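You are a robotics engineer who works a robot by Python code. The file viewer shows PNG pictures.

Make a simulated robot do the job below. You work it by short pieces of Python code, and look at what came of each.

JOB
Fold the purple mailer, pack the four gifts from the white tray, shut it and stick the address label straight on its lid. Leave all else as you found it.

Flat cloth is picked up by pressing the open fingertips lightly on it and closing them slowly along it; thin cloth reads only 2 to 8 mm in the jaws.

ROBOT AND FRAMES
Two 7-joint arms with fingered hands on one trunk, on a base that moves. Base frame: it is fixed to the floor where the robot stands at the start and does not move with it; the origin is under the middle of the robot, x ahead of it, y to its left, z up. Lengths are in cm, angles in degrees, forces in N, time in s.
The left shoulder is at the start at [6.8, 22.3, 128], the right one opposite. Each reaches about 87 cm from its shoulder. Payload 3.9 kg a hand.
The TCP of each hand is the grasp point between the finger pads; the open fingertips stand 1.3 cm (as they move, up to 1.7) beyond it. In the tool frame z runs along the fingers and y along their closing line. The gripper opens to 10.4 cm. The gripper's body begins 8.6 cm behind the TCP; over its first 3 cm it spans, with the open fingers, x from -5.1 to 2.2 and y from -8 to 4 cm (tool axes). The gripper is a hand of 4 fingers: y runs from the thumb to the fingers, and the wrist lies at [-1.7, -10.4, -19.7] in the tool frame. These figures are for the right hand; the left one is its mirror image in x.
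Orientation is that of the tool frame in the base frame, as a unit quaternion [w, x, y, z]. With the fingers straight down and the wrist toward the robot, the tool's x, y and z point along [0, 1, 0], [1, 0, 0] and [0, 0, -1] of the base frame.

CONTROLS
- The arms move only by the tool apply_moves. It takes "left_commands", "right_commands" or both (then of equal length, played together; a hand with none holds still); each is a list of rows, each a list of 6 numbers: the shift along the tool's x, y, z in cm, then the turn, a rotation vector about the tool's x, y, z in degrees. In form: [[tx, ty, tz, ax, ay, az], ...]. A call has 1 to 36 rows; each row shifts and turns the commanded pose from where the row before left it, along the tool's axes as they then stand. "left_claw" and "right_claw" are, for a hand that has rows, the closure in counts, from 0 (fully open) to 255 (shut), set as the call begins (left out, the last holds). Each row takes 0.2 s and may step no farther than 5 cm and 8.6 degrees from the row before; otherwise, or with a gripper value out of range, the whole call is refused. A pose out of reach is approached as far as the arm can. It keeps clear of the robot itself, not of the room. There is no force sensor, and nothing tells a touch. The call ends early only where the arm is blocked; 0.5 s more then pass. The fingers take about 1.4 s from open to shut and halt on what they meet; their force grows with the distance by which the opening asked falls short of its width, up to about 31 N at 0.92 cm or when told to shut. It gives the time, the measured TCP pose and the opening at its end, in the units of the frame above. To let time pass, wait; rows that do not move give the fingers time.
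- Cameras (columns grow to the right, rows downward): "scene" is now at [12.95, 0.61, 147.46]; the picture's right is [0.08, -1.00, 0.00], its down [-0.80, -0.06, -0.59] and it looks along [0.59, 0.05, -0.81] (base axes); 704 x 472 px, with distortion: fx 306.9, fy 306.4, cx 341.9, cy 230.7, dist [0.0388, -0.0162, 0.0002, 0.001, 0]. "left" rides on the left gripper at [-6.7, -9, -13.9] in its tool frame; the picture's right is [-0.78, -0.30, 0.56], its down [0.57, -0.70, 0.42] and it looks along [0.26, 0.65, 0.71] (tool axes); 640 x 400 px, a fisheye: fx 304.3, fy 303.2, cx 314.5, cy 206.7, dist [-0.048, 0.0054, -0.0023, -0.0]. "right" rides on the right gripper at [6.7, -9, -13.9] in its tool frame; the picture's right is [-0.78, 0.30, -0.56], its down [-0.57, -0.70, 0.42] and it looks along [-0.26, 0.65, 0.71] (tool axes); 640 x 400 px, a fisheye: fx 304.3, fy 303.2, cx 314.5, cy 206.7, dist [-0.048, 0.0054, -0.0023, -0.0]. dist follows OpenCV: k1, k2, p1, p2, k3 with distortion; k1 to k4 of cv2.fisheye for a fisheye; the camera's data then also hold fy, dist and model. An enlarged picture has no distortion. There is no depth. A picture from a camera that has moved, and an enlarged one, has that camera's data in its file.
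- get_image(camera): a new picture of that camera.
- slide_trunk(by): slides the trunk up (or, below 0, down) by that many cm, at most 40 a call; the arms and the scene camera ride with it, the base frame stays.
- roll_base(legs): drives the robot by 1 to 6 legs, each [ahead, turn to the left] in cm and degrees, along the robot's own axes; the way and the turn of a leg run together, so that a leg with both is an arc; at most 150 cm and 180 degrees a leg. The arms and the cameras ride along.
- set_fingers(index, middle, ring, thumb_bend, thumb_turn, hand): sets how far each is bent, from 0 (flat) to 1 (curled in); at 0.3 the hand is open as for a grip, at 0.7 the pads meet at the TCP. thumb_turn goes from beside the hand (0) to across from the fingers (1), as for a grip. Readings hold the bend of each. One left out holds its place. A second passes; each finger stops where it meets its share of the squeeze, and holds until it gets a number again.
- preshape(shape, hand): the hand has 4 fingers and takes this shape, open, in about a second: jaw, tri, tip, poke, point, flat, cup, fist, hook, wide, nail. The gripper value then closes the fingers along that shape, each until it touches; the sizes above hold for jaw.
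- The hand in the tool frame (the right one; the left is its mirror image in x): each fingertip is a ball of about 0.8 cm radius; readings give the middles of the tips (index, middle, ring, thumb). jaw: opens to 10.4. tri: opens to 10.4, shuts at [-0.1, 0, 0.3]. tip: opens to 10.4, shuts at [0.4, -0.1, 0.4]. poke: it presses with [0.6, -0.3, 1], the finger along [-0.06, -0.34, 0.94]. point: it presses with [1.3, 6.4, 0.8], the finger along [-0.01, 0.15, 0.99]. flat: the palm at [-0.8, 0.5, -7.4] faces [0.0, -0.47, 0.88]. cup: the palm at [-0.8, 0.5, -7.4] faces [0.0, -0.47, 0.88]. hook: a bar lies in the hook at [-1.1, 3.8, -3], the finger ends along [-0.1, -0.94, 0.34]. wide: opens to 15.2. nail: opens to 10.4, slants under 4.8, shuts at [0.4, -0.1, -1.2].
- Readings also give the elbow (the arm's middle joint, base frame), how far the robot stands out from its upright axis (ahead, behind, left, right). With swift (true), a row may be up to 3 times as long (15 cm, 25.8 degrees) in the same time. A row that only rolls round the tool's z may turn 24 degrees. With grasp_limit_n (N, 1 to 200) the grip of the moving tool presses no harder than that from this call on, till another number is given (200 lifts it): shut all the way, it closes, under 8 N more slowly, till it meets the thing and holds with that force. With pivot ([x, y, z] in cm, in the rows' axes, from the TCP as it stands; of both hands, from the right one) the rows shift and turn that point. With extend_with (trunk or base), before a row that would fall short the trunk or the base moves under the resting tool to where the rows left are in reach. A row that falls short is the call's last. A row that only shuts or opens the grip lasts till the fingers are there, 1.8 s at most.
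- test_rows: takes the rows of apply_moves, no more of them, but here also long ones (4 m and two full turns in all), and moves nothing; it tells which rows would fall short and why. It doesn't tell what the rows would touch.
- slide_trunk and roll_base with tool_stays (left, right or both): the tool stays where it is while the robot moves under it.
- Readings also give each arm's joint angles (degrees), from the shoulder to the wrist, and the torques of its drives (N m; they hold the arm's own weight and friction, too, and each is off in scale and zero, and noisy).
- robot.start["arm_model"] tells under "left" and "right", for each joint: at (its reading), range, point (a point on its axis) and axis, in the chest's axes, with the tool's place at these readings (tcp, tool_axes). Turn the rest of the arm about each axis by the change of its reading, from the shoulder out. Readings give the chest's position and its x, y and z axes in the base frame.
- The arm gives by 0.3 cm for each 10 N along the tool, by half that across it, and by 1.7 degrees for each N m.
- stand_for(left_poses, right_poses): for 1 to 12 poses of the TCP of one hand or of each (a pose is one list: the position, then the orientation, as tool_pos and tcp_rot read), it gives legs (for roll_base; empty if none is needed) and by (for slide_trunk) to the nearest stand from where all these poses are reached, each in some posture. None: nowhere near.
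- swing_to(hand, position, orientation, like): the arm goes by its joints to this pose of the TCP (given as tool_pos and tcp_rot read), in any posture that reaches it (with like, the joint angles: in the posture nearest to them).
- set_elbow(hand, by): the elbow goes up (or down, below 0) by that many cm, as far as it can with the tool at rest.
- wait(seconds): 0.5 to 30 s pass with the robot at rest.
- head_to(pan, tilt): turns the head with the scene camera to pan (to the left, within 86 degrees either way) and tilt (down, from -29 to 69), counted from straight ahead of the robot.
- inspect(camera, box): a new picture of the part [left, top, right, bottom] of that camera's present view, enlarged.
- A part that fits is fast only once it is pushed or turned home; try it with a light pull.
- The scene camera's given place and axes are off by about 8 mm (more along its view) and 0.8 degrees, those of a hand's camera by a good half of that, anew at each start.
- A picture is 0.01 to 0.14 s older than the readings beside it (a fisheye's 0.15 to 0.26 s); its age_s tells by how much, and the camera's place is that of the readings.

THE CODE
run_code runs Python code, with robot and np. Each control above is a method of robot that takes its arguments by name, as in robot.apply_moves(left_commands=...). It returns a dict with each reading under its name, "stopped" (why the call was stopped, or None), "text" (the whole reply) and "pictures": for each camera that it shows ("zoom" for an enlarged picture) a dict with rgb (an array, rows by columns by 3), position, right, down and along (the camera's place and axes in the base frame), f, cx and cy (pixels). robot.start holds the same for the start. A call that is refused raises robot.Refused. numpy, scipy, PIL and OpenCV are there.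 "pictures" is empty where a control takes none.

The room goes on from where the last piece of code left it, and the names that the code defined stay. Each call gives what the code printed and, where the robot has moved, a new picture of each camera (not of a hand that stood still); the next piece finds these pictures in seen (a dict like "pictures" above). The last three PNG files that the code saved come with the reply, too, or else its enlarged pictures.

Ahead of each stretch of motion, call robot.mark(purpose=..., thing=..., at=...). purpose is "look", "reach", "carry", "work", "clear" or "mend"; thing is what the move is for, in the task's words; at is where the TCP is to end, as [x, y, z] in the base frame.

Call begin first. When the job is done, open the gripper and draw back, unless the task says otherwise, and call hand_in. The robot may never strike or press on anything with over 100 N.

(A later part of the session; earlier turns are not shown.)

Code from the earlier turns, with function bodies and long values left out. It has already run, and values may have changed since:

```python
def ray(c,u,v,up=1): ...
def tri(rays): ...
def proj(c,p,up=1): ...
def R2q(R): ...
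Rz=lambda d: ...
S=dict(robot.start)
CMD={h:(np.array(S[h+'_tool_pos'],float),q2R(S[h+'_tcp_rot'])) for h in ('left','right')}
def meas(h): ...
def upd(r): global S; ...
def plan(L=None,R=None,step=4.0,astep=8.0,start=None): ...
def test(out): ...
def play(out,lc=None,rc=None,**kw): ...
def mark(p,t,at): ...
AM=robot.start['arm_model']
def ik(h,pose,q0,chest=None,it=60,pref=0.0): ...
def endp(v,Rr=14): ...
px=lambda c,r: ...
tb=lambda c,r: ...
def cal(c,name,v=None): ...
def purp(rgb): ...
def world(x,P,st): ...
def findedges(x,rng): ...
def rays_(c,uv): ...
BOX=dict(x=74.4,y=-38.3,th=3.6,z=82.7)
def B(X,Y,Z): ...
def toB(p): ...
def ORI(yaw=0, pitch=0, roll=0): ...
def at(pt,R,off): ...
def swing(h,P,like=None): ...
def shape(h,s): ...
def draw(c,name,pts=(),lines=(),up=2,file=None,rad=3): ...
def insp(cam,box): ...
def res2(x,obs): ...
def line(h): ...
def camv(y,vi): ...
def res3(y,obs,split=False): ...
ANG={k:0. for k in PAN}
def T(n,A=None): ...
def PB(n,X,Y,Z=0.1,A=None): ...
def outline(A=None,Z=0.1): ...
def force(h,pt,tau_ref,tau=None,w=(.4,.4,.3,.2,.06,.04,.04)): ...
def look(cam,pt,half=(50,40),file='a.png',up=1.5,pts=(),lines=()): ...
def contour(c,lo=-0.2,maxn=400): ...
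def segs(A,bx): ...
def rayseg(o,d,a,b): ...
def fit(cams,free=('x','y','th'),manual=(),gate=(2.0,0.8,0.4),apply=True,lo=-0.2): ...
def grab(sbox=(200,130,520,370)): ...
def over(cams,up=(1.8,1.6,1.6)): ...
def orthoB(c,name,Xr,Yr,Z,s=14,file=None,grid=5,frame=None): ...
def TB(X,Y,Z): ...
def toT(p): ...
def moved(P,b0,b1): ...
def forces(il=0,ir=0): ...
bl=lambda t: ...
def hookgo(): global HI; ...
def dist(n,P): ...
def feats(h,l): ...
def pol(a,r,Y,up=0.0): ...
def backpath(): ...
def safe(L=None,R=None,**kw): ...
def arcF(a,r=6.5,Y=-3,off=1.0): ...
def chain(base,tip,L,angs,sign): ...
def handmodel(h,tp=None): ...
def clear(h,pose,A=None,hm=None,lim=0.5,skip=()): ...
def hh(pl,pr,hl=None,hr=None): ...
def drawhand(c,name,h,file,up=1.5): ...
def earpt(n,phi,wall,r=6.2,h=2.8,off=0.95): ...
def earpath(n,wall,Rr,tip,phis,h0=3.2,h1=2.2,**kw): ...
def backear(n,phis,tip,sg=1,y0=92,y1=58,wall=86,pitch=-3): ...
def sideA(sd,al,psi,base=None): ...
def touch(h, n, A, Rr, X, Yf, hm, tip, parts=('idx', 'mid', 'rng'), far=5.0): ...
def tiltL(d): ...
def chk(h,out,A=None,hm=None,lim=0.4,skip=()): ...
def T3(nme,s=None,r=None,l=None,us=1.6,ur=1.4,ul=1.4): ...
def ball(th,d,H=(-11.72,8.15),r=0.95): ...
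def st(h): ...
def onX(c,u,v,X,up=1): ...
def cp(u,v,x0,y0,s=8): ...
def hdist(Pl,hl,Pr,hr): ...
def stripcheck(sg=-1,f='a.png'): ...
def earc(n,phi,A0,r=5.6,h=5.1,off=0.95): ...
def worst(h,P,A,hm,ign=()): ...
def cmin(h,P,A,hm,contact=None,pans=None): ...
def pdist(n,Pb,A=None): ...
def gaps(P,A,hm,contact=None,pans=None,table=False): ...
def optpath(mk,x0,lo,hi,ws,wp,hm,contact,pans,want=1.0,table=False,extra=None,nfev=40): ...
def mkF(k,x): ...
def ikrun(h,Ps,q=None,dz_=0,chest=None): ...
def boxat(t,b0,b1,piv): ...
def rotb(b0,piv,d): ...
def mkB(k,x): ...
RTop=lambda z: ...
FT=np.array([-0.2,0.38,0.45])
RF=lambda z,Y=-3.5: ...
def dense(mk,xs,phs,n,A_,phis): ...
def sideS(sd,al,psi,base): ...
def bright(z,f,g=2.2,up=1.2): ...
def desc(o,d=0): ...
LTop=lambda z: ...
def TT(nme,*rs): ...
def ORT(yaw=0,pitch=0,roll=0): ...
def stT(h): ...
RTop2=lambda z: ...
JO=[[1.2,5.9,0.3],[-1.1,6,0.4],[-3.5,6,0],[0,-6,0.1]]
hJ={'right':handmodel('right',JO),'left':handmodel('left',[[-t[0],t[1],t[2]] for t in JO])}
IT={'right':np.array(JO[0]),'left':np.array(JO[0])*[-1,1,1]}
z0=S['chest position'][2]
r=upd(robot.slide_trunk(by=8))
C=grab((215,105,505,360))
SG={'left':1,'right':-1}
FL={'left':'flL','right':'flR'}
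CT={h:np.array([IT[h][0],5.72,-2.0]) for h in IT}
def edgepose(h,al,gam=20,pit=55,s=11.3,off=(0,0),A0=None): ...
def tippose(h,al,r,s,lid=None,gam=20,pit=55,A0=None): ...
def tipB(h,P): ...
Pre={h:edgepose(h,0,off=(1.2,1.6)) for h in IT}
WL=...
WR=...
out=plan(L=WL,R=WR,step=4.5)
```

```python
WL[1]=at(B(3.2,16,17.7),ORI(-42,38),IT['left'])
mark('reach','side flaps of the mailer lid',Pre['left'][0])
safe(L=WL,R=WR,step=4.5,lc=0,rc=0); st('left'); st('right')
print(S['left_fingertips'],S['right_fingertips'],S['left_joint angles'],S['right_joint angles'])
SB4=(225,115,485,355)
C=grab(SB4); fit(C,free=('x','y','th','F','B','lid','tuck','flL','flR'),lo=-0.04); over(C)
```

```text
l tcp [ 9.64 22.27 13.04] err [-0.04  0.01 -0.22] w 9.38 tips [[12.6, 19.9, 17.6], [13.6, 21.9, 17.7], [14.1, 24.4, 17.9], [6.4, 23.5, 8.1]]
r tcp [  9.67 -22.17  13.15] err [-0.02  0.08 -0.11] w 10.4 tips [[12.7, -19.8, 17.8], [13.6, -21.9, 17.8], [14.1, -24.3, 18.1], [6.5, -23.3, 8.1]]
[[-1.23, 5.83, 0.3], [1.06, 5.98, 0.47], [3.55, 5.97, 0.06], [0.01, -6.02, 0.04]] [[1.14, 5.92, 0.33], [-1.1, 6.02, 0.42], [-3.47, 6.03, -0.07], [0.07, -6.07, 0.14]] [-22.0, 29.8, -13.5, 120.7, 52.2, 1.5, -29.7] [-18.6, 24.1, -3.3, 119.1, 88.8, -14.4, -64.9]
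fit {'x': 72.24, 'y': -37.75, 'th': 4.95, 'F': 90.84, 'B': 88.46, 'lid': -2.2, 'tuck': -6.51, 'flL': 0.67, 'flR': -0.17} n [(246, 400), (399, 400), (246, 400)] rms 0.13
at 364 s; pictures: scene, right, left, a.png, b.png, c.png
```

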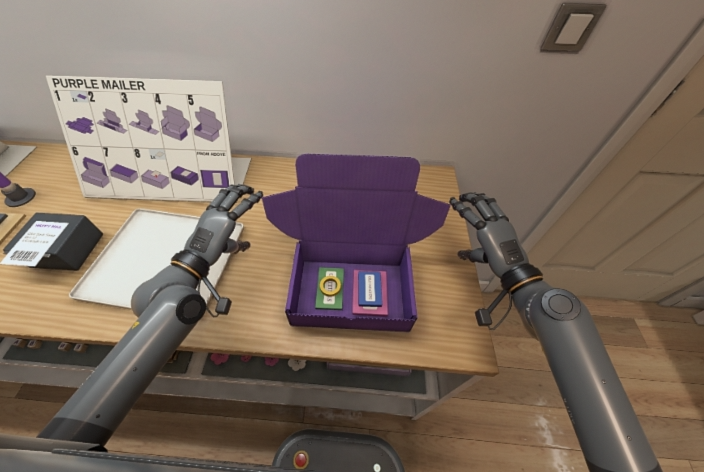

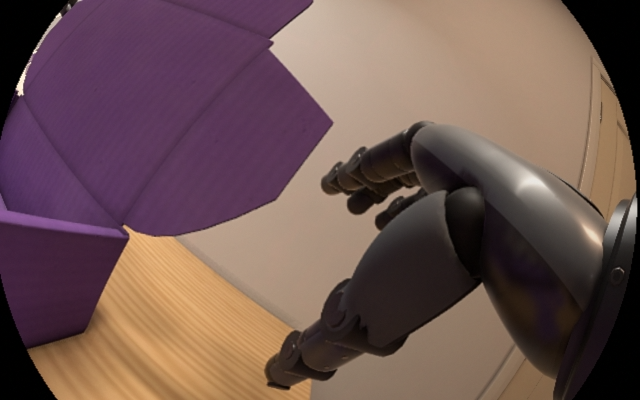

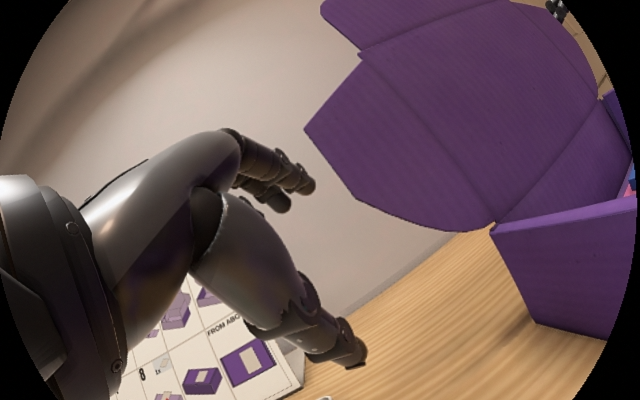

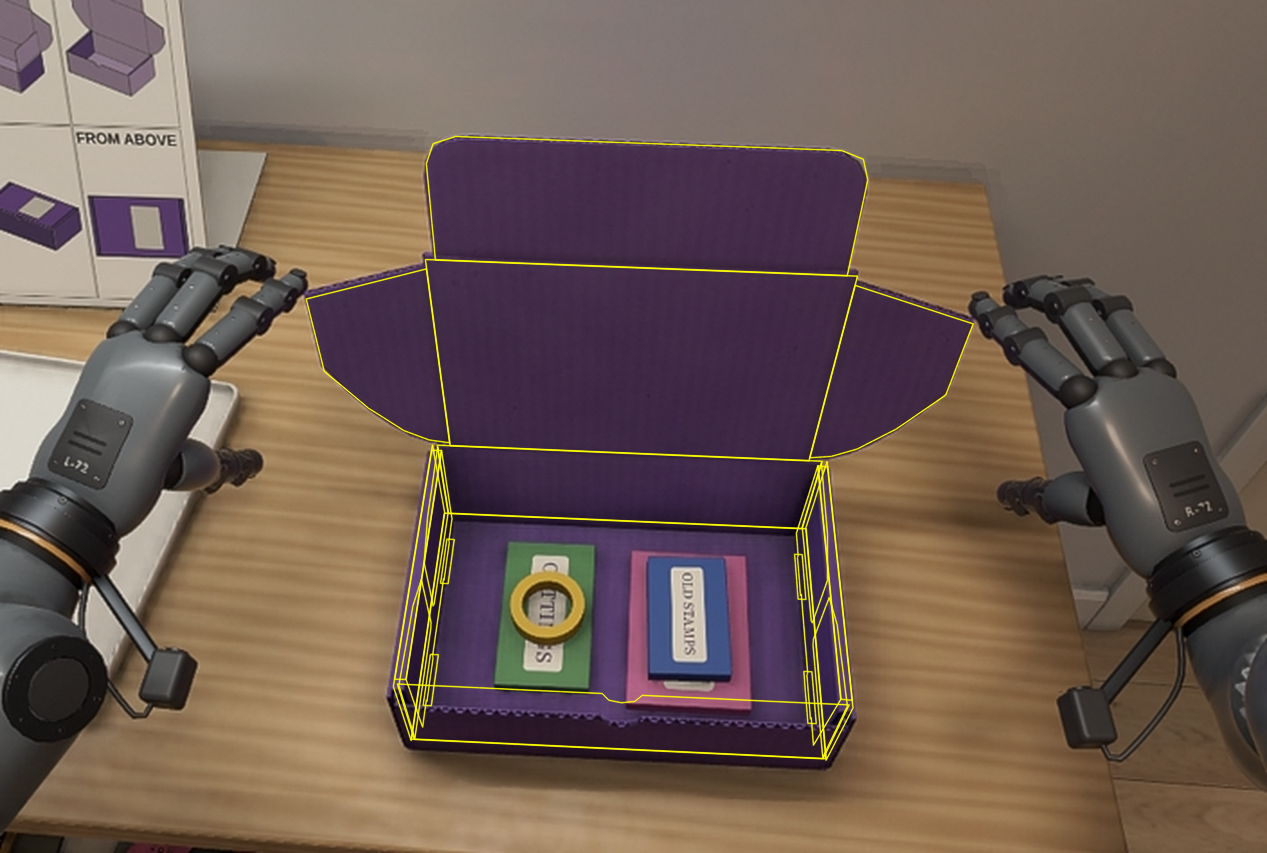

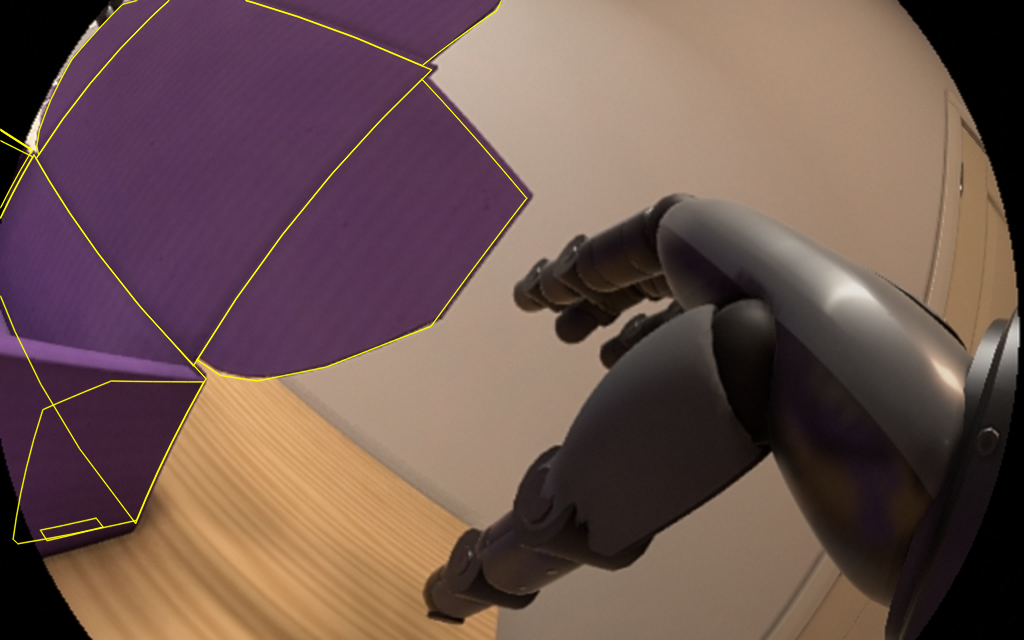

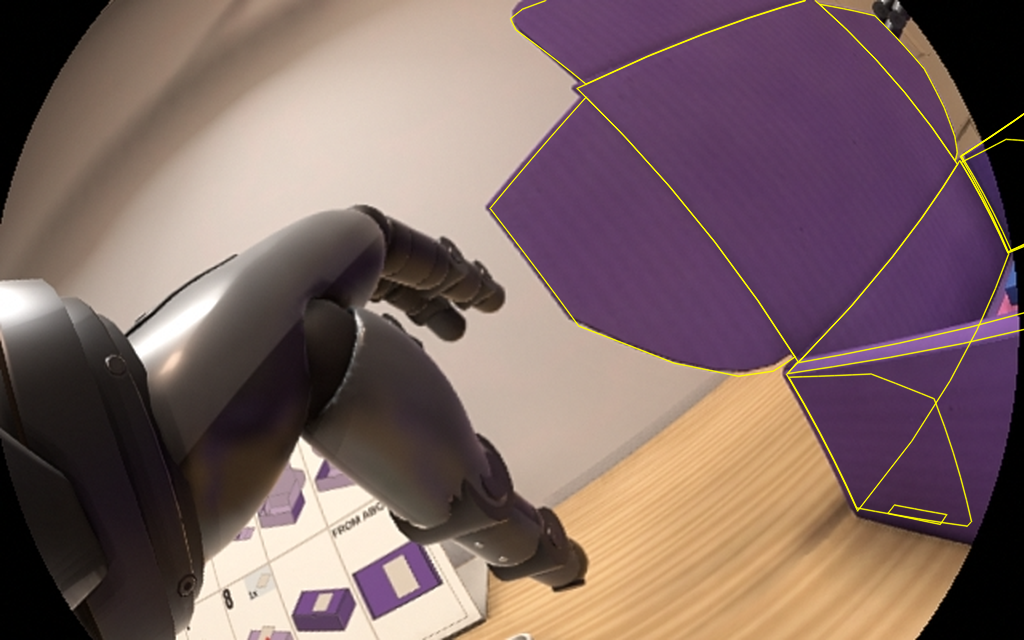

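```python
BOX['x']=71.6; ANG['F']=85; ANG['B']=85; ANG['lid']=0; ANG['tuck']=-3
fit(C,free=('y','th','lid','tuck','flL','flR'),lo=-0.04)
cs,cr,cl=[cal(c,n) for n,c in C]
def TBx(nm,*rs):
    p,e=tri([ray(c,u,v,up) for c,u,v,up in rs]); print(nm,np.round(toB(p),2),e); return p
TBx('L top',(cs,306,297,1.8),(cl,487,207,1.6)); TBx('L low',(cs,323,371,1.8),(cl,573,320,1.6))
TBx('R top',(cs,973,323,1.8),(cr,533,196,1.6)); TBx('R low',(cs,946,395,1.8),(cr,439,321,1.6))
for h in IT: print(h,np.round(PB(FL[h],27.95,SG[h]*18.07,0.2),2),np.round(PB(FL[h],22.2,SG[h]*18.07,0.2),2)); st(h)
# fingertips as the scene camera sees them against the readings
for h in IT:
    p,R=meas(h); print(h,proj(cs,p+R@np.array(S[h+'_fingertips'][0]))*1.8, proj(cl if h=='left' else cr,p+R@np.array(S[h+'_fingertips'][0]))*1.6)
over(C)
```

```text
fit {'y': -37.79, 'th': 4.85, 'lid': 0.99, 'tuck': -8.02, 'flL': -0.46, 'flR': -1.75} n [(230, 400), (399, 400), (243, 400)] rms 0.16 
L top [ 9.51 18.08 20.2 ] [0.04, 0.04]
L low [ 8.9  18.09 14.61] [0.06, 0.06]
R top [  9.57 -18.15  20.23] [0.11, 0.11]
R low [  9.09 -18.14  14.59] [0.11, 0.11]
right [  9.56 -18.07  20.06] [  9.16 -18.07  14.33]
r tcp [  9.76 -22.11  13.15] err [-0.02  0.08 -0.11] w 10.4 tips [[12.8, -19.8, 17.8], [13.7, -21.8, 17.8], [14.2, -24.2, 18.1], [6.6, -23.2, 8.1]]
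left [ 9.41 18.07 20.07] [ 9.01 18.07 14.34]
l tcp [ 9.54 22.33 13.04] err [-0.04  0.01 -0.22] w 9.38 tips [[12.5, 19.9, 17.6], [13.5, 22.0, 17.7], [14.0, 24.5, 17.9], [6.3, 23.5, 8.1]]
right [[981.17 309.34]] [[526.15 293.17]]
left [[292.25 287.75]] [[486.96 300.35]]
at 364 s; pictures: a.png, b.png, c.png
```

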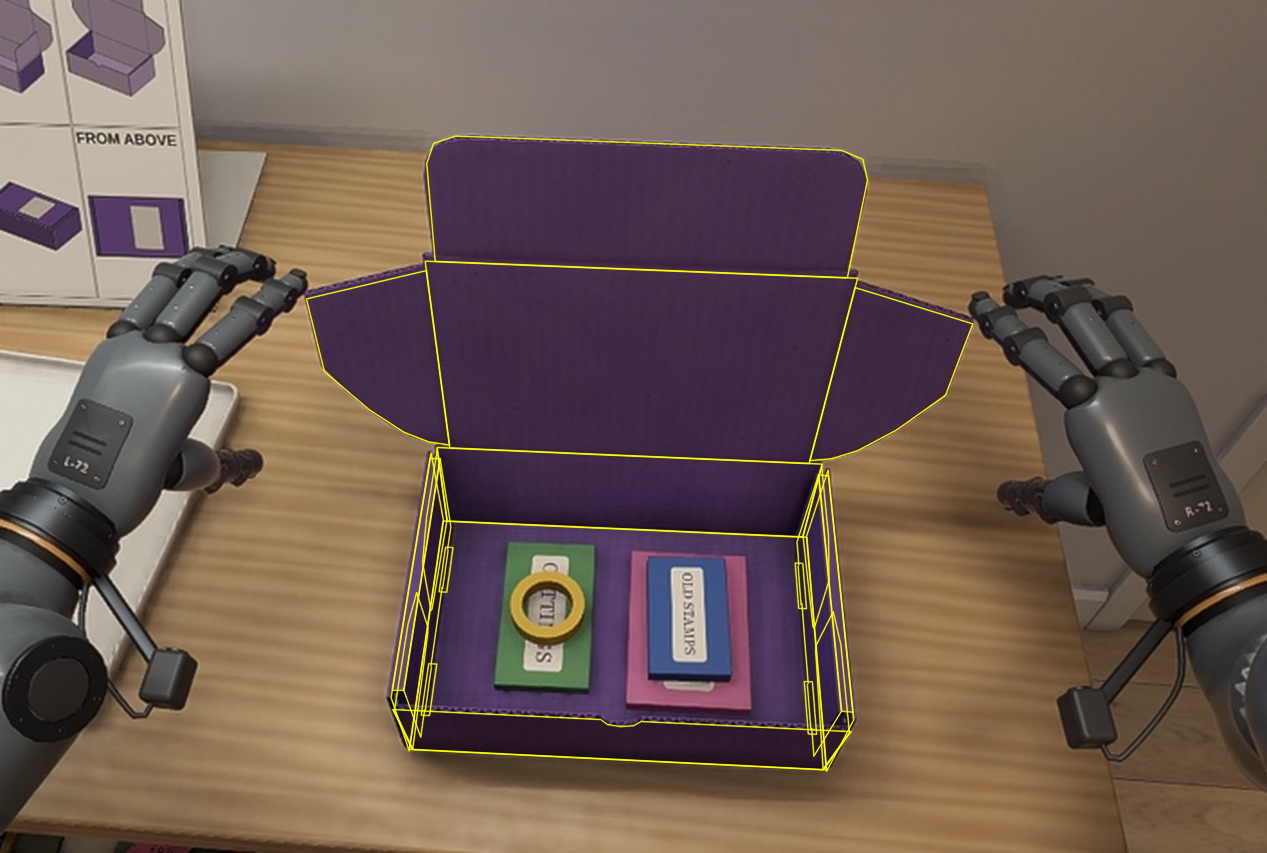

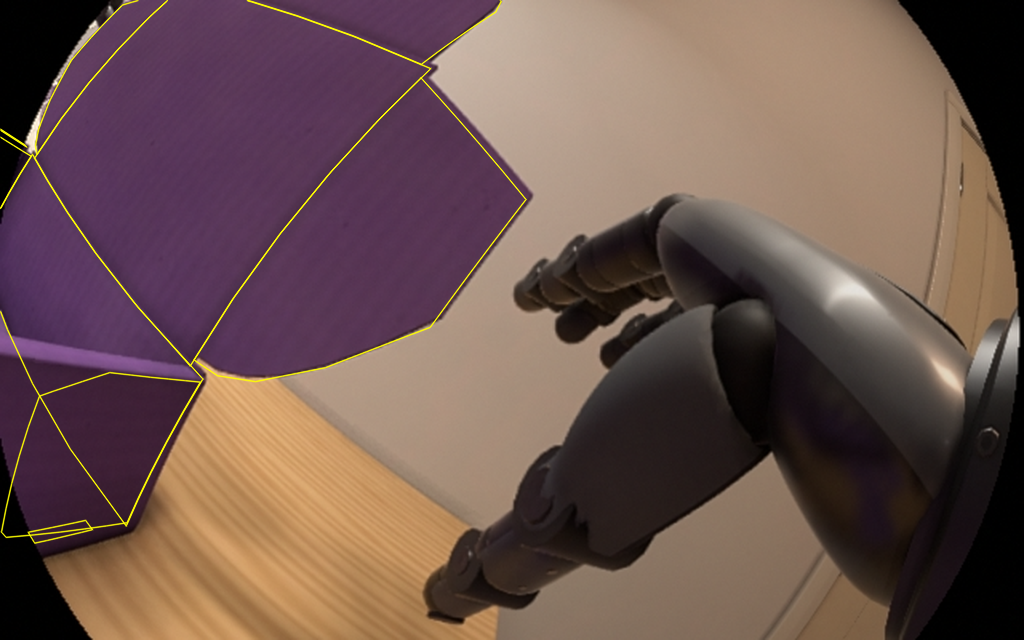

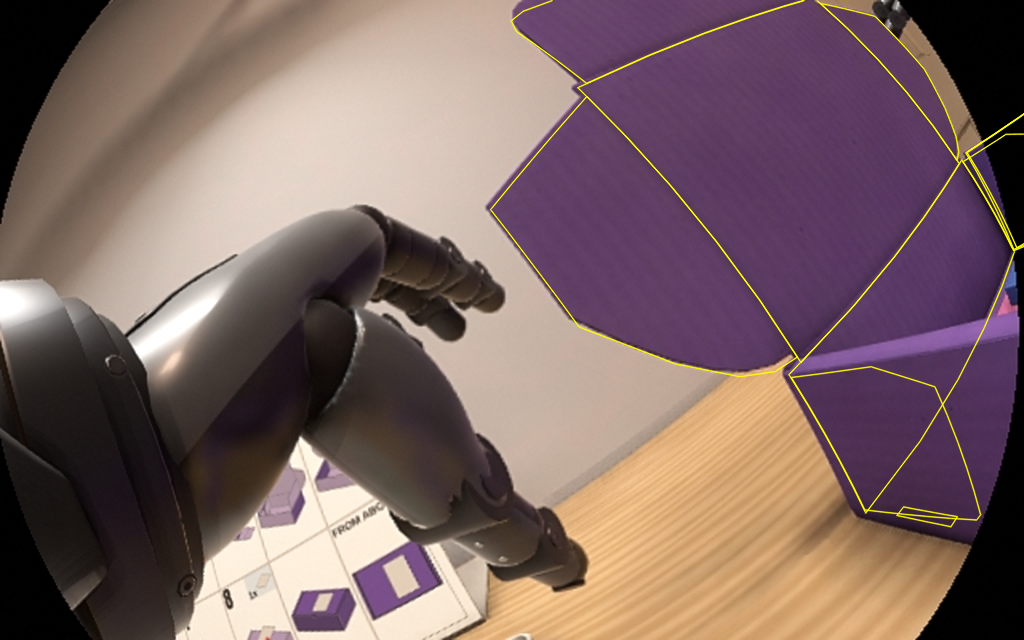

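```python
ANG.update(flL=0,flR=0); A0=dict(ANG)
W={h:[edgepose(h,0,off=(0.25,0.1),A0=A0),edgepose(h,50,A0=A0)] for h in IT}
out=plan(L=W['left'],R=W['right'],step=[1.0,1.2]); print(test(out)[:40],len(out['left']))
mark('work','side flaps of the mailer lid',tippose('left',99,4.5,10.3,gam=25,A0=A0)[0])
r=play(out); st('left'); st('right')
ANG.update(flL=50,flR=50)
C=grab(SB4); fit(C,free=('lid','flL','flR','y','th'),lo=-0.04); over(C)
```

```text
every row is in reach
left fingertips at 8
l tcp [ 3.34 18.27 13.65] err [0.01 0.07 0.03] w 9.58 tips [[6.3, 15.9, 18.3], [7.3, 18.0, 18.3], [7.8, 20.5, 18.5], [0.1, 19.4, 8.7]]
r tcp [  3.42 -18.21  13.62] err [ 0.1  -0.01  0.  ] w 10.32 tips [[6.5, -15.9, 18.3], [7.4, -18.0, 18.3], [7.8, -20.4, 18.6], [0.2, -19.3, 8.6]]
fit {'lid': 10.16, 'flL': 44.2, 'flR': 46.93, 'y': -38.02, 'th': 6.2} n [(133, 400), (264, 400), (211, 400)] rms 0.19
at 368 s; pictures: scene, right, left, a.png, b.png, c.png
```

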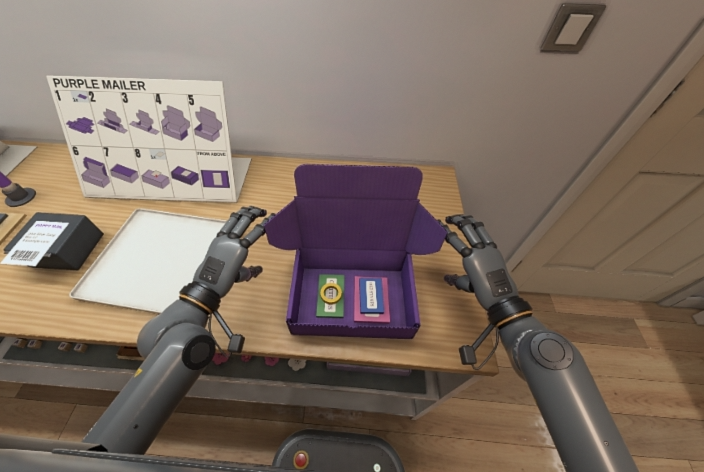

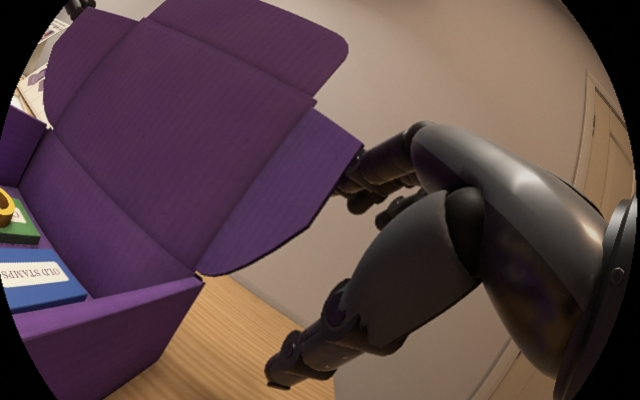

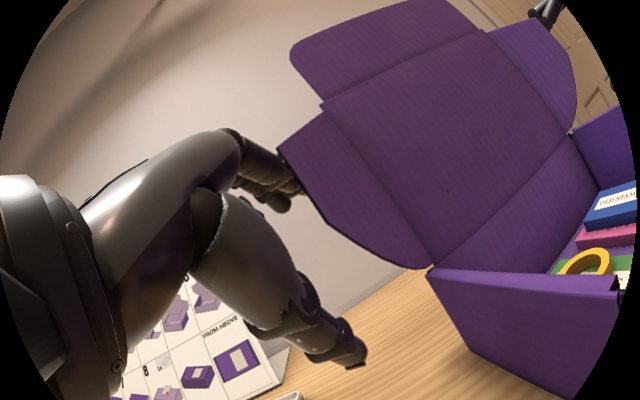

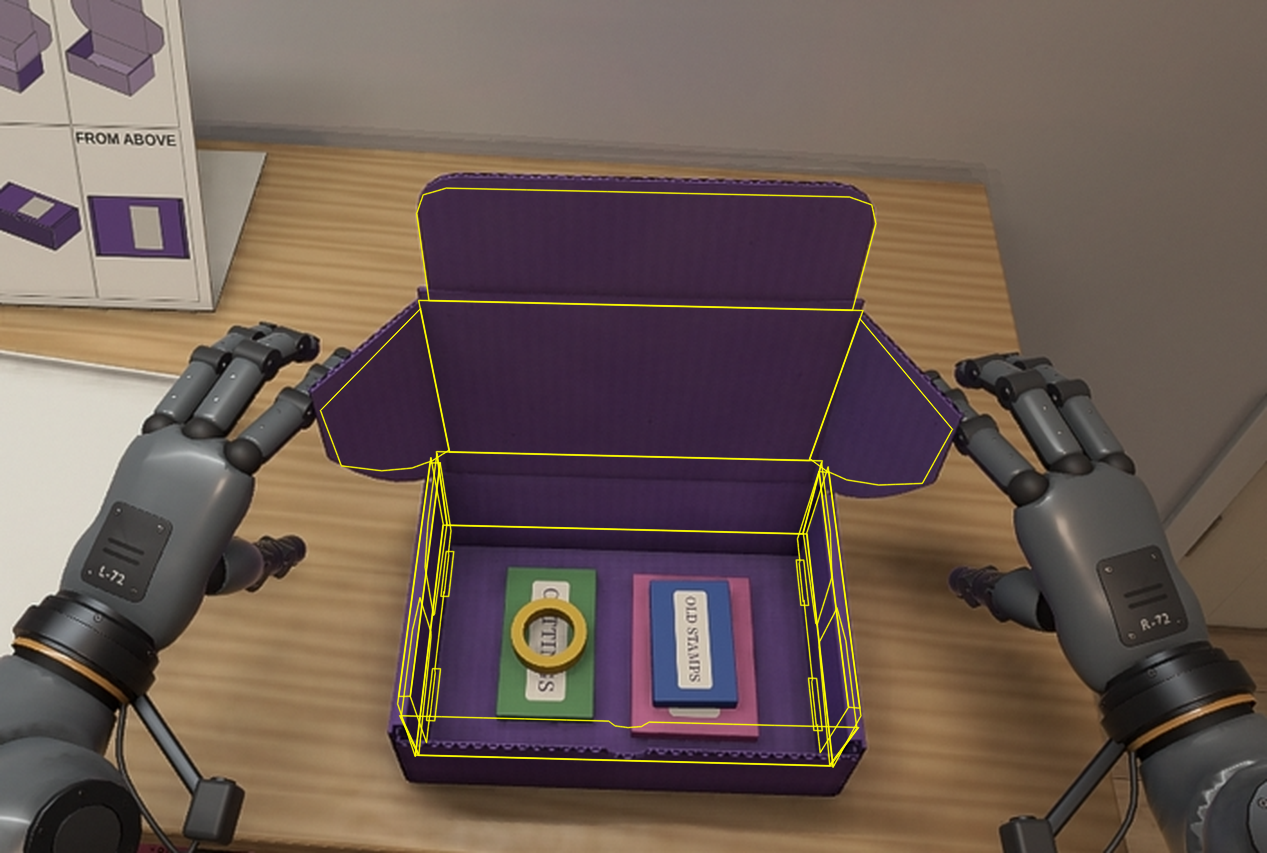

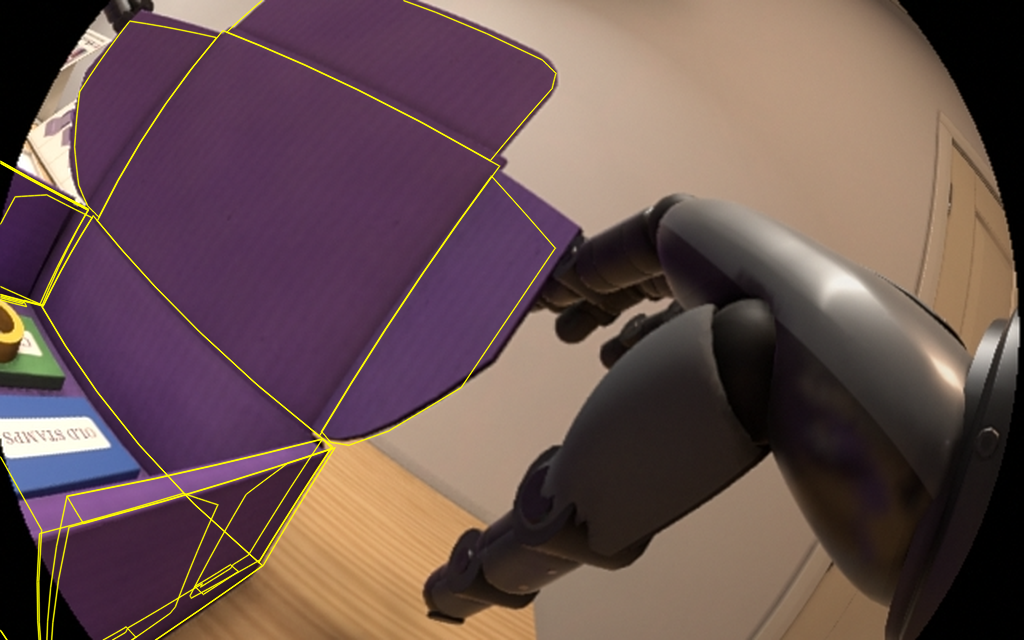

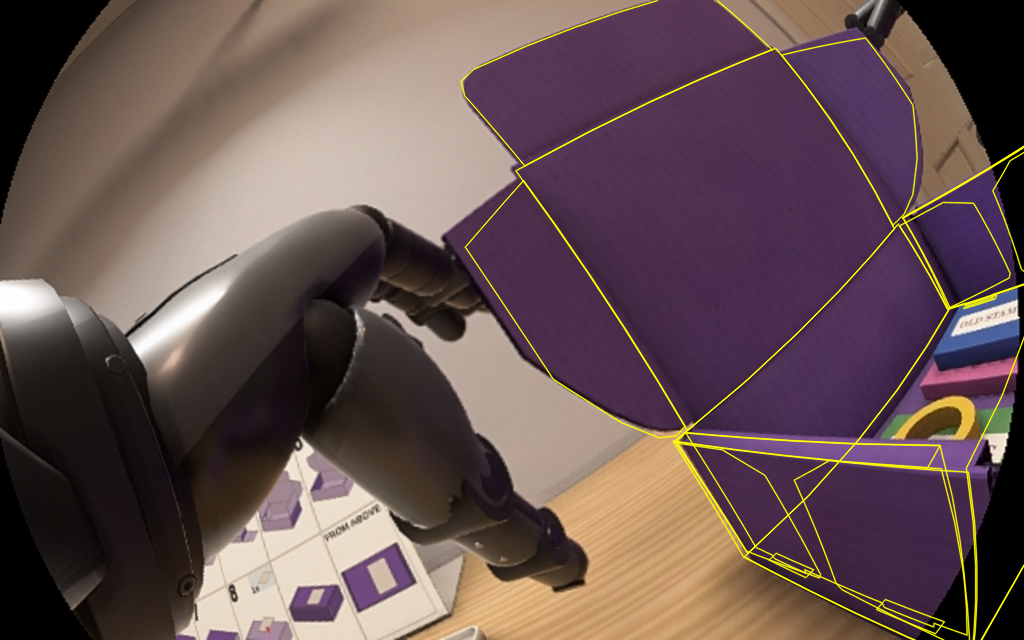

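```python
BOX['x']-=2.0; BOX['y']-=0.15; ANG.update(flL=40,flR=42,lid=3,B=86)
fit(C,free=('x','lid','flL','flR','y','th','tuck'),lo=-0.04); fit(C,free=('x','lid','flL','flR','y','th','tuck','B','F'),gate=(0.8,0.4),lo=-0.04); over(C)
st('left'); st('right')
for h in IT:
    R_,t_=T(FL[h]); print(h,np.round((tipB(h,meas(h))-t_)@R_-[15.66,SG[h]*11.2,0],2))
```

```text
fit {'x': 69.83, 'lid': -0.11, 'flL': 39.09, 'flR': 42.57, 'y': -38.19, 'th': 6.13, 'tuck': 6.53} n [(175, 400), (299, 400), (271, 400)] rms 0.17 
fit {'x': 70.0, 'lid': -2.25, 'flL': 39.01, 'flR': 42.34, 'y': -38.16, 'th': 6.11, 'tuck': 6.87, 'B': 87.83, 'F': 68.56} n [(175, 400), (285, 400), (271, 400)] rms 0.16 
l tcp [ 5.37 18.39 13.65] err [0.01 0.07 0.03] w 9.58 tips [[8.3, 16.0, 18.3], [9.3, 18.0, 18.3], [9.9, 20.5, 18.5], [2.2, 19.6, 8.7]]
r tcp [  4.65 -18.08  13.62] err [ 0.1  -0.02  0.  ] w 10.32 tips [[7.8, -15.9, 18.3], [8.6, -17.9, 18.3], [9.0, -20.3, 18.6], [1.4, -19.1, 8.6]]
right [10.39 -4.29 -2.05]
left [10.48  4.18 -2.37]
at 368 s; pictures: a.png, b.png, c.png
```

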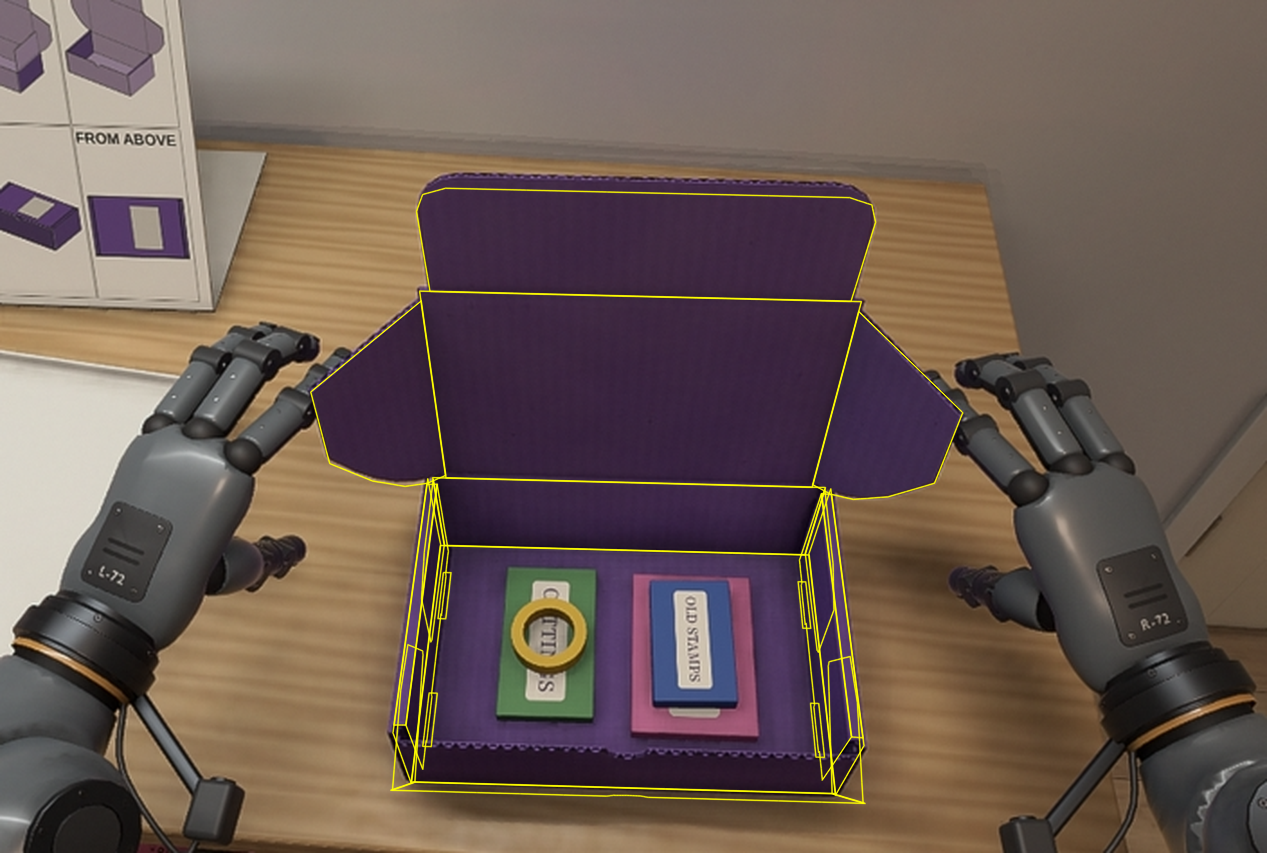

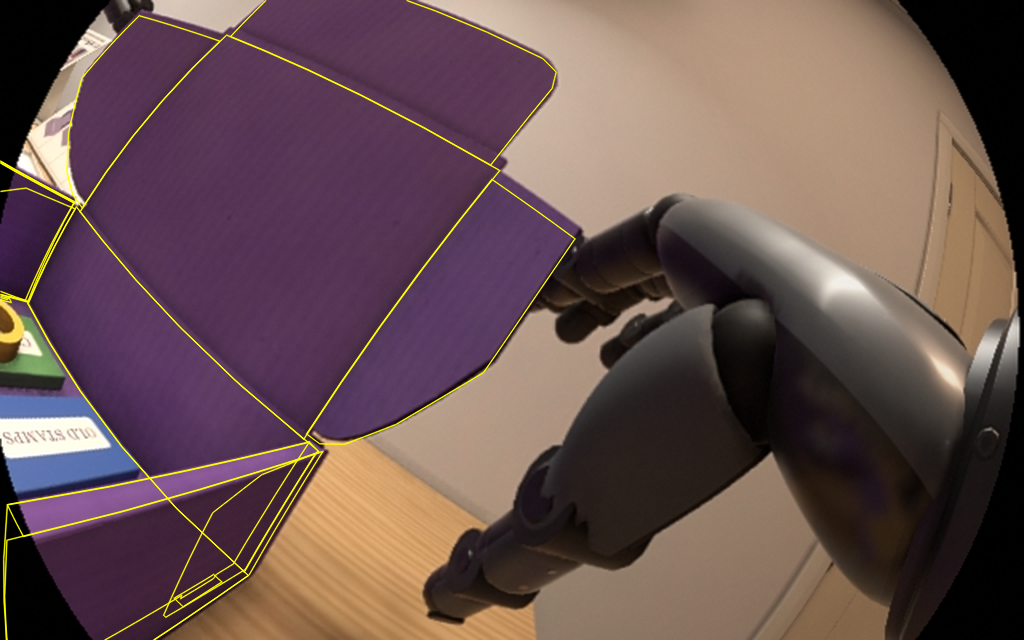

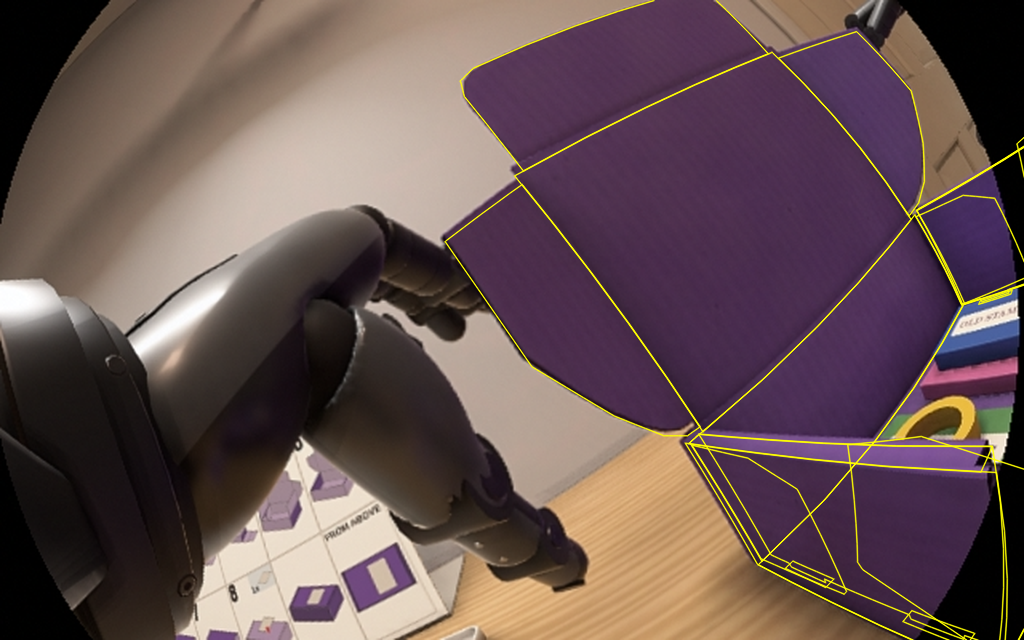

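```python
BOX['x']=69.9; ANG.update(F=85,B=87,lid=-1,tuck=-3); A0=dict(ANG)
for h in IT:
    R_,t_=T(FL[h]); E=B(*PB(FL[h],15.66+12.2,SG[h]*18.07,0.1)); p,R=meas(h); print(h,'edge in tool',np.round((E-p)@R,2))
CT={h:np.array([IT[h][0],5.4,-3.3]) for h in IT}
for al in (41,55,68,72):
    P=edgepose('left',al,s=12.1,A0=A0); A=dict(A0,flL=al); R_,t_=T('flL',A); print(al,tipB('left',P),np.round((tipB('left',P)-t_)@R_-[15.66,11.2,0],2))
print(tipB('left',CMD['left']),tipB('right',CMD['right']))
for al,r_ in ((85,3.55),(101,3.3)): print(tipB('left',tippose('left',al,r_,10.4,gam=24,A0=A0)))
```

```text
right edge in tool [ 1.83  5.7  -3.52]
left edge in tool [-2.    5.51 -3.7 ]
41 [ 8.04 16.17 18.56] [10.68  4.43 -2.38]
55 [ 6.92 14.93 18.64] [10.69  3.91 -1.72]
68 [ 6.18 13.56 18.69] [10.68  3.57 -1.  ]
72 [ 6.02 13.11 18.7 ] [10.68  3.5  -0.77]
[ 8.4  15.87 18.28] [  7.71 -15.78  18.28]
[ 5.6  12.43 18.45]
[ 5.64 11.47 18.44]
at 368 s; pictures: none, as the robot has not moved
```

```python
W={h:[edgepose(h,55,s=11.8,A0=A0),edgepose(h,70,s=11.8,A0=A0),tippose(h,86,3.5,10.35,gam=22,A0=A0),tippose(h,101,3.3,10.35,gam=25,A0=A0)] for h in IT}
out=plan(L=W['left'],R=W['right'],step=1.0); print(test(out)[:40],len(out['left']))
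r=play(out); st('left'); st('right')
ANG.update(flL=96,flR=96)
C=grab(SB4); fit(C,free=('x','lid','flL','flR','y','th'),lo=-0.04); over(C)
for h in IT:
    R_,t_=T(FL[h]); print(h,np.round((tipB(h,meas(h))-t_)@R_-[15.66,SG[h]*11.2,0],2))
```

```text
every row is in reach
left fingertips at 6
l tcp [ 2.97 14.1  13.64] err [ 0.11  0.   -0.09] w 9.58 tips [[5.7, 11.5, 18.3], [6.9, 13.5, 18.3], [7.6, 15.9, 18.5], [-0.1, 15.5, 8.7]]
r tcp [  2.99 -14.14  13.6 ] err [ 0.13 -0.05 -0.13] w 10.4 tips [[5.8, -11.6, 18.4], [6.9, -13.6, 18.3], [7.6, -15.9, 18.6], [0.0, -15.5, 8.6]]
fit {'x': 70.07, 'lid': 2.01, 'flL': 103.94, 'flR': 102.01, 'y': -38.16, 'th': 6.46} n [(203, 400), (226, 400), (295, 400)] rms 0.16 
right [10.37 -2.8  -0.86]
left [10.44  2.7  -0.87]
at 372 s; pictures: scene, right, left, a.png, b.png, c.png
```

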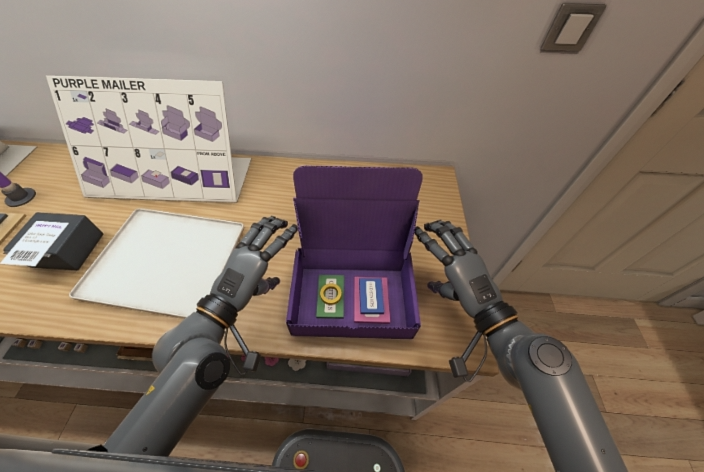

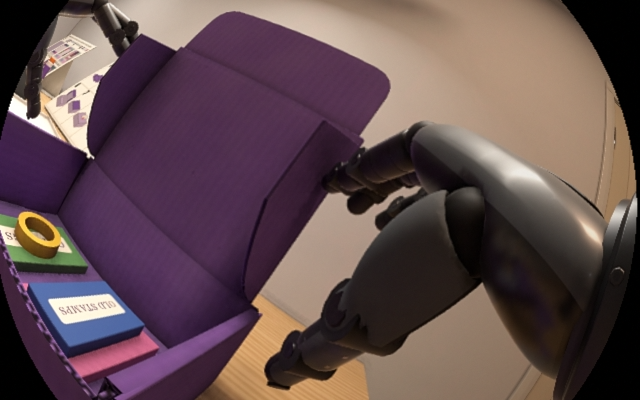

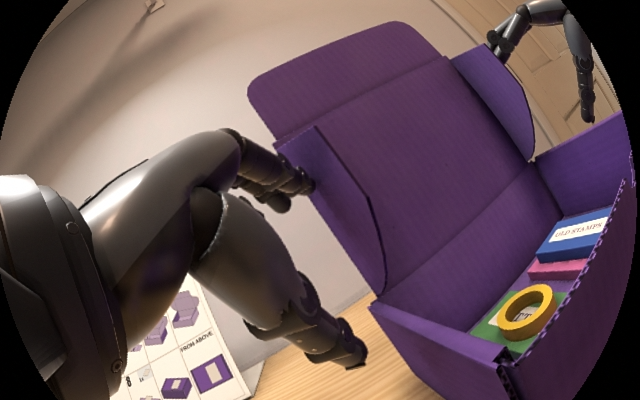

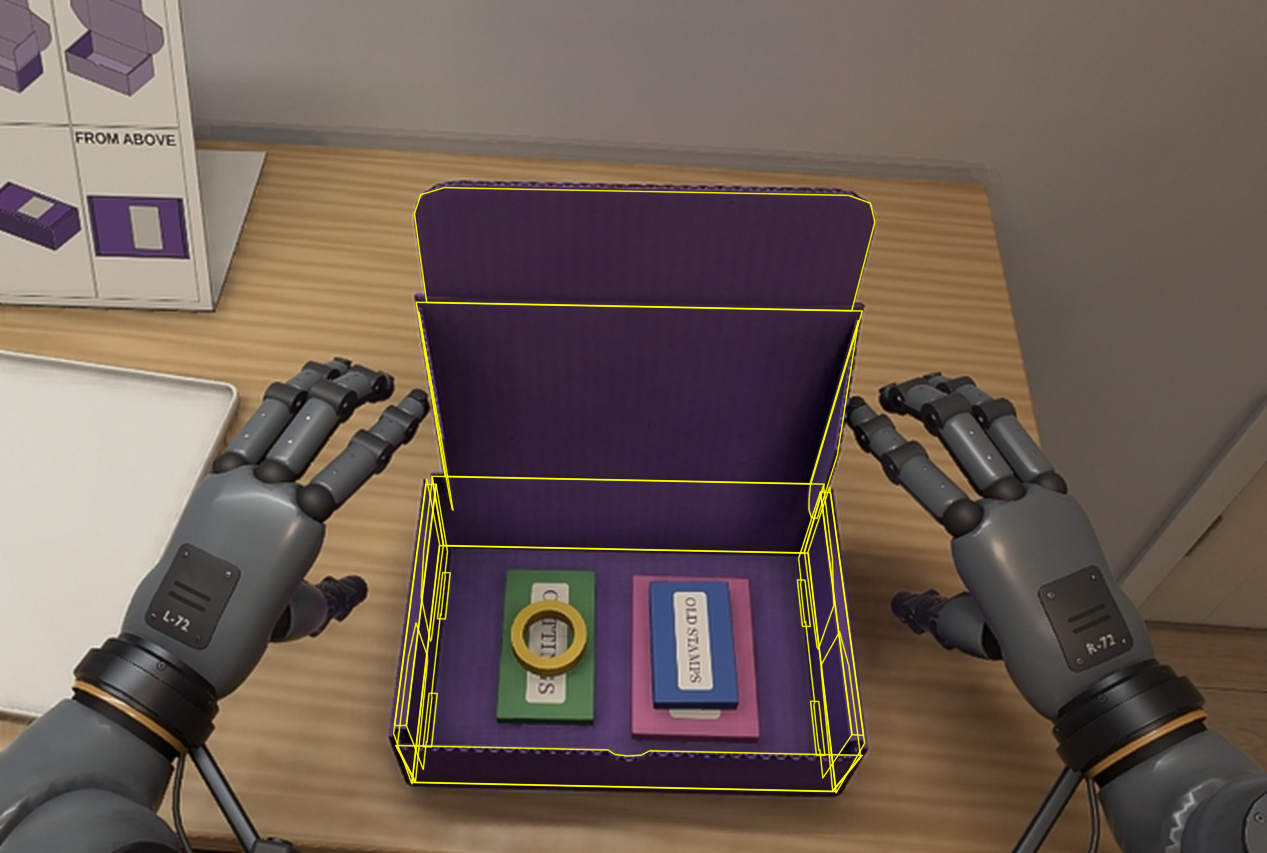

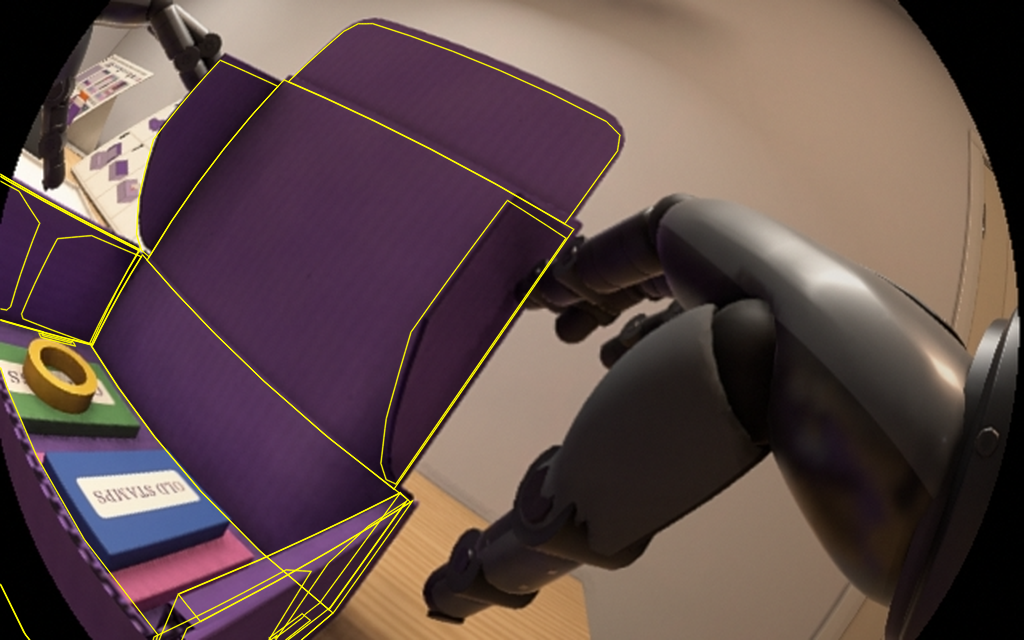

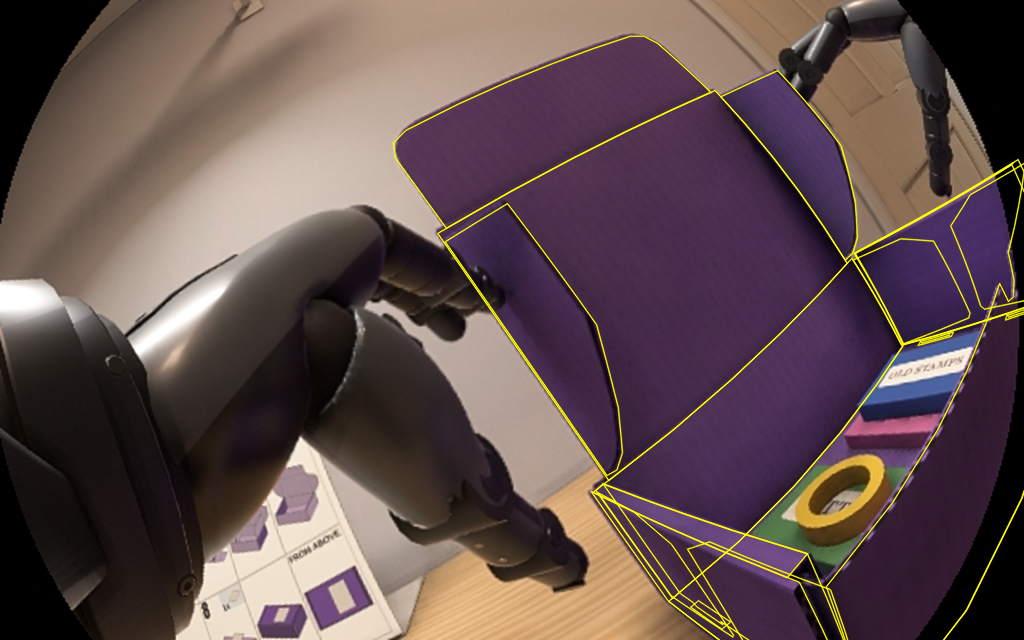

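```python
A0=dict(ANG)
def sh(P,dx=0,dy=0,dz=0): return (P[0]+Rz(BOX['th'])@np.array([dx,dy,dz],float),P[1])
W={h:[sh(tippose(h,102,2.78,10.4,lid=l,gam=g,pit=p,A0=A0),dx) for l,g,p,dx in ((18,26,54,1.2),(36,28,52,1.5),(54,30,49,1.5))] for h in IT}
for h in IT: print([list(tipB(h,P)) for P in [CMD[h]]+W[h]], ikrun(h,W[h]))
out=plan(L=W['left'],R=W['right'],step=1.2); print(test(out)[:40],len(out['left']))
for h in IT: print(clear(h,sh(W[h][-1],-1.5),dict(A0,lid=54),hJ[h],1.5))
```

```text
[[5.4, -11.49, 18.39], [4.02, -11.52, 17.12], [1.72, -11.52, 14.97], [-0.09, -11.52, 12.11]] [([-35, 21, -8, 132, 97, -19, -80], 0.0, 12, 37), ([-37, 22, -6, 131, 103, -23, -86], 0.0, 13, 37), ([-39, 25, -6, 129, 106, -25, -89], 0.0, 15, 38)]
[[5.54, 11.45, 18.39], [4.02, 11.52, 17.12], [1.72, 11.52, 14.97], [-0.09, 11.52, 12.11]] [([-38, 26, -25, 131, 29, 6, -22], 0.0, 13, 35), ([-40, 28, -27, 128, 16, 10, -10], 0.0, 16, 35), ([-42, 30, -28, 124, 7, 12, -1], 0.0, 20, 36)]
every row is in reach
left fingertips at 8
{'flR:idx2': 0.5, 'flR:idx3': -0.0}
{'flL:idx2': 0.6, 'flL:idx3': 0.1}
at 374 s; pictures: scene
```

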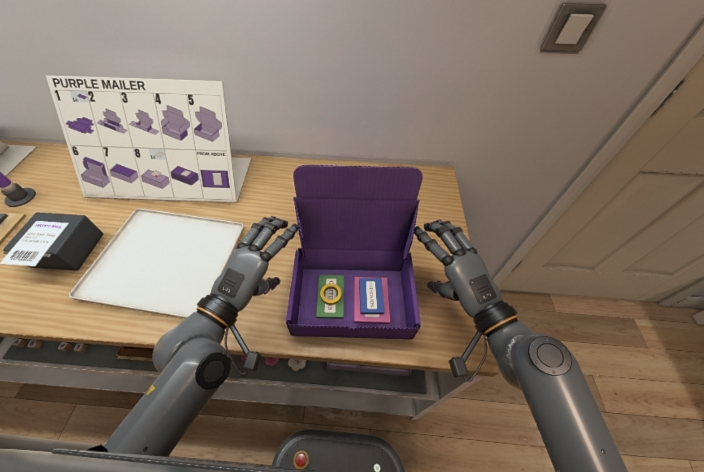

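```python
mark('work','mailer lid',W['left'][-1][0])
safe(L=W['left'][:2],R=W['right'][:2],step=1.1); st('left'); st('right')
ANG.update(lid=36); BOX['x']+=1.0
C=grab(SB4); fit(C,free=('x','lid','flL','flR','y','th'),lo=-0.04); over(C)
for h in IT:
    R_,t_=T(FL[h]); print(h,np.round((tipB(h,meas(h))-t_)@R_-[15.66,SG[h]*11.2,0],2))
```

```text
l tcp [-1.11 14.54 10.27] err [ 0.02  0.14 -0.23] w 9.65 tips [[1.7, 11.7, 15.1], [2.9, 13.6, 14.7], [3.8, 15.9, 14.9], [-4.3, 16.2, 5.5]]
r tcp [ -1.01 -14.29  10.45] err [ 0.12  0.11 -0.05] w 10.4 tips [[1.9, -11.5, 15.1], [3.1, -13.4, 14.9], [3.8, -15.6, 15.3], [-4.1, -16.0, 5.6]]
fit {'x': 69.96, 'lid': 32.64, 'flL': 118.6, 'flR': 99.58, 'y': -38.18, 'th': 6.82} n [(78, 400), (167, 400), (159, 400)] rms 0.16 
right [ 9.36 -2.04 -0.47]
left [ 9.2   1.66 -1.35]
at 376 s; pictures: scene, right, left, a.png, b.png, c.png
```

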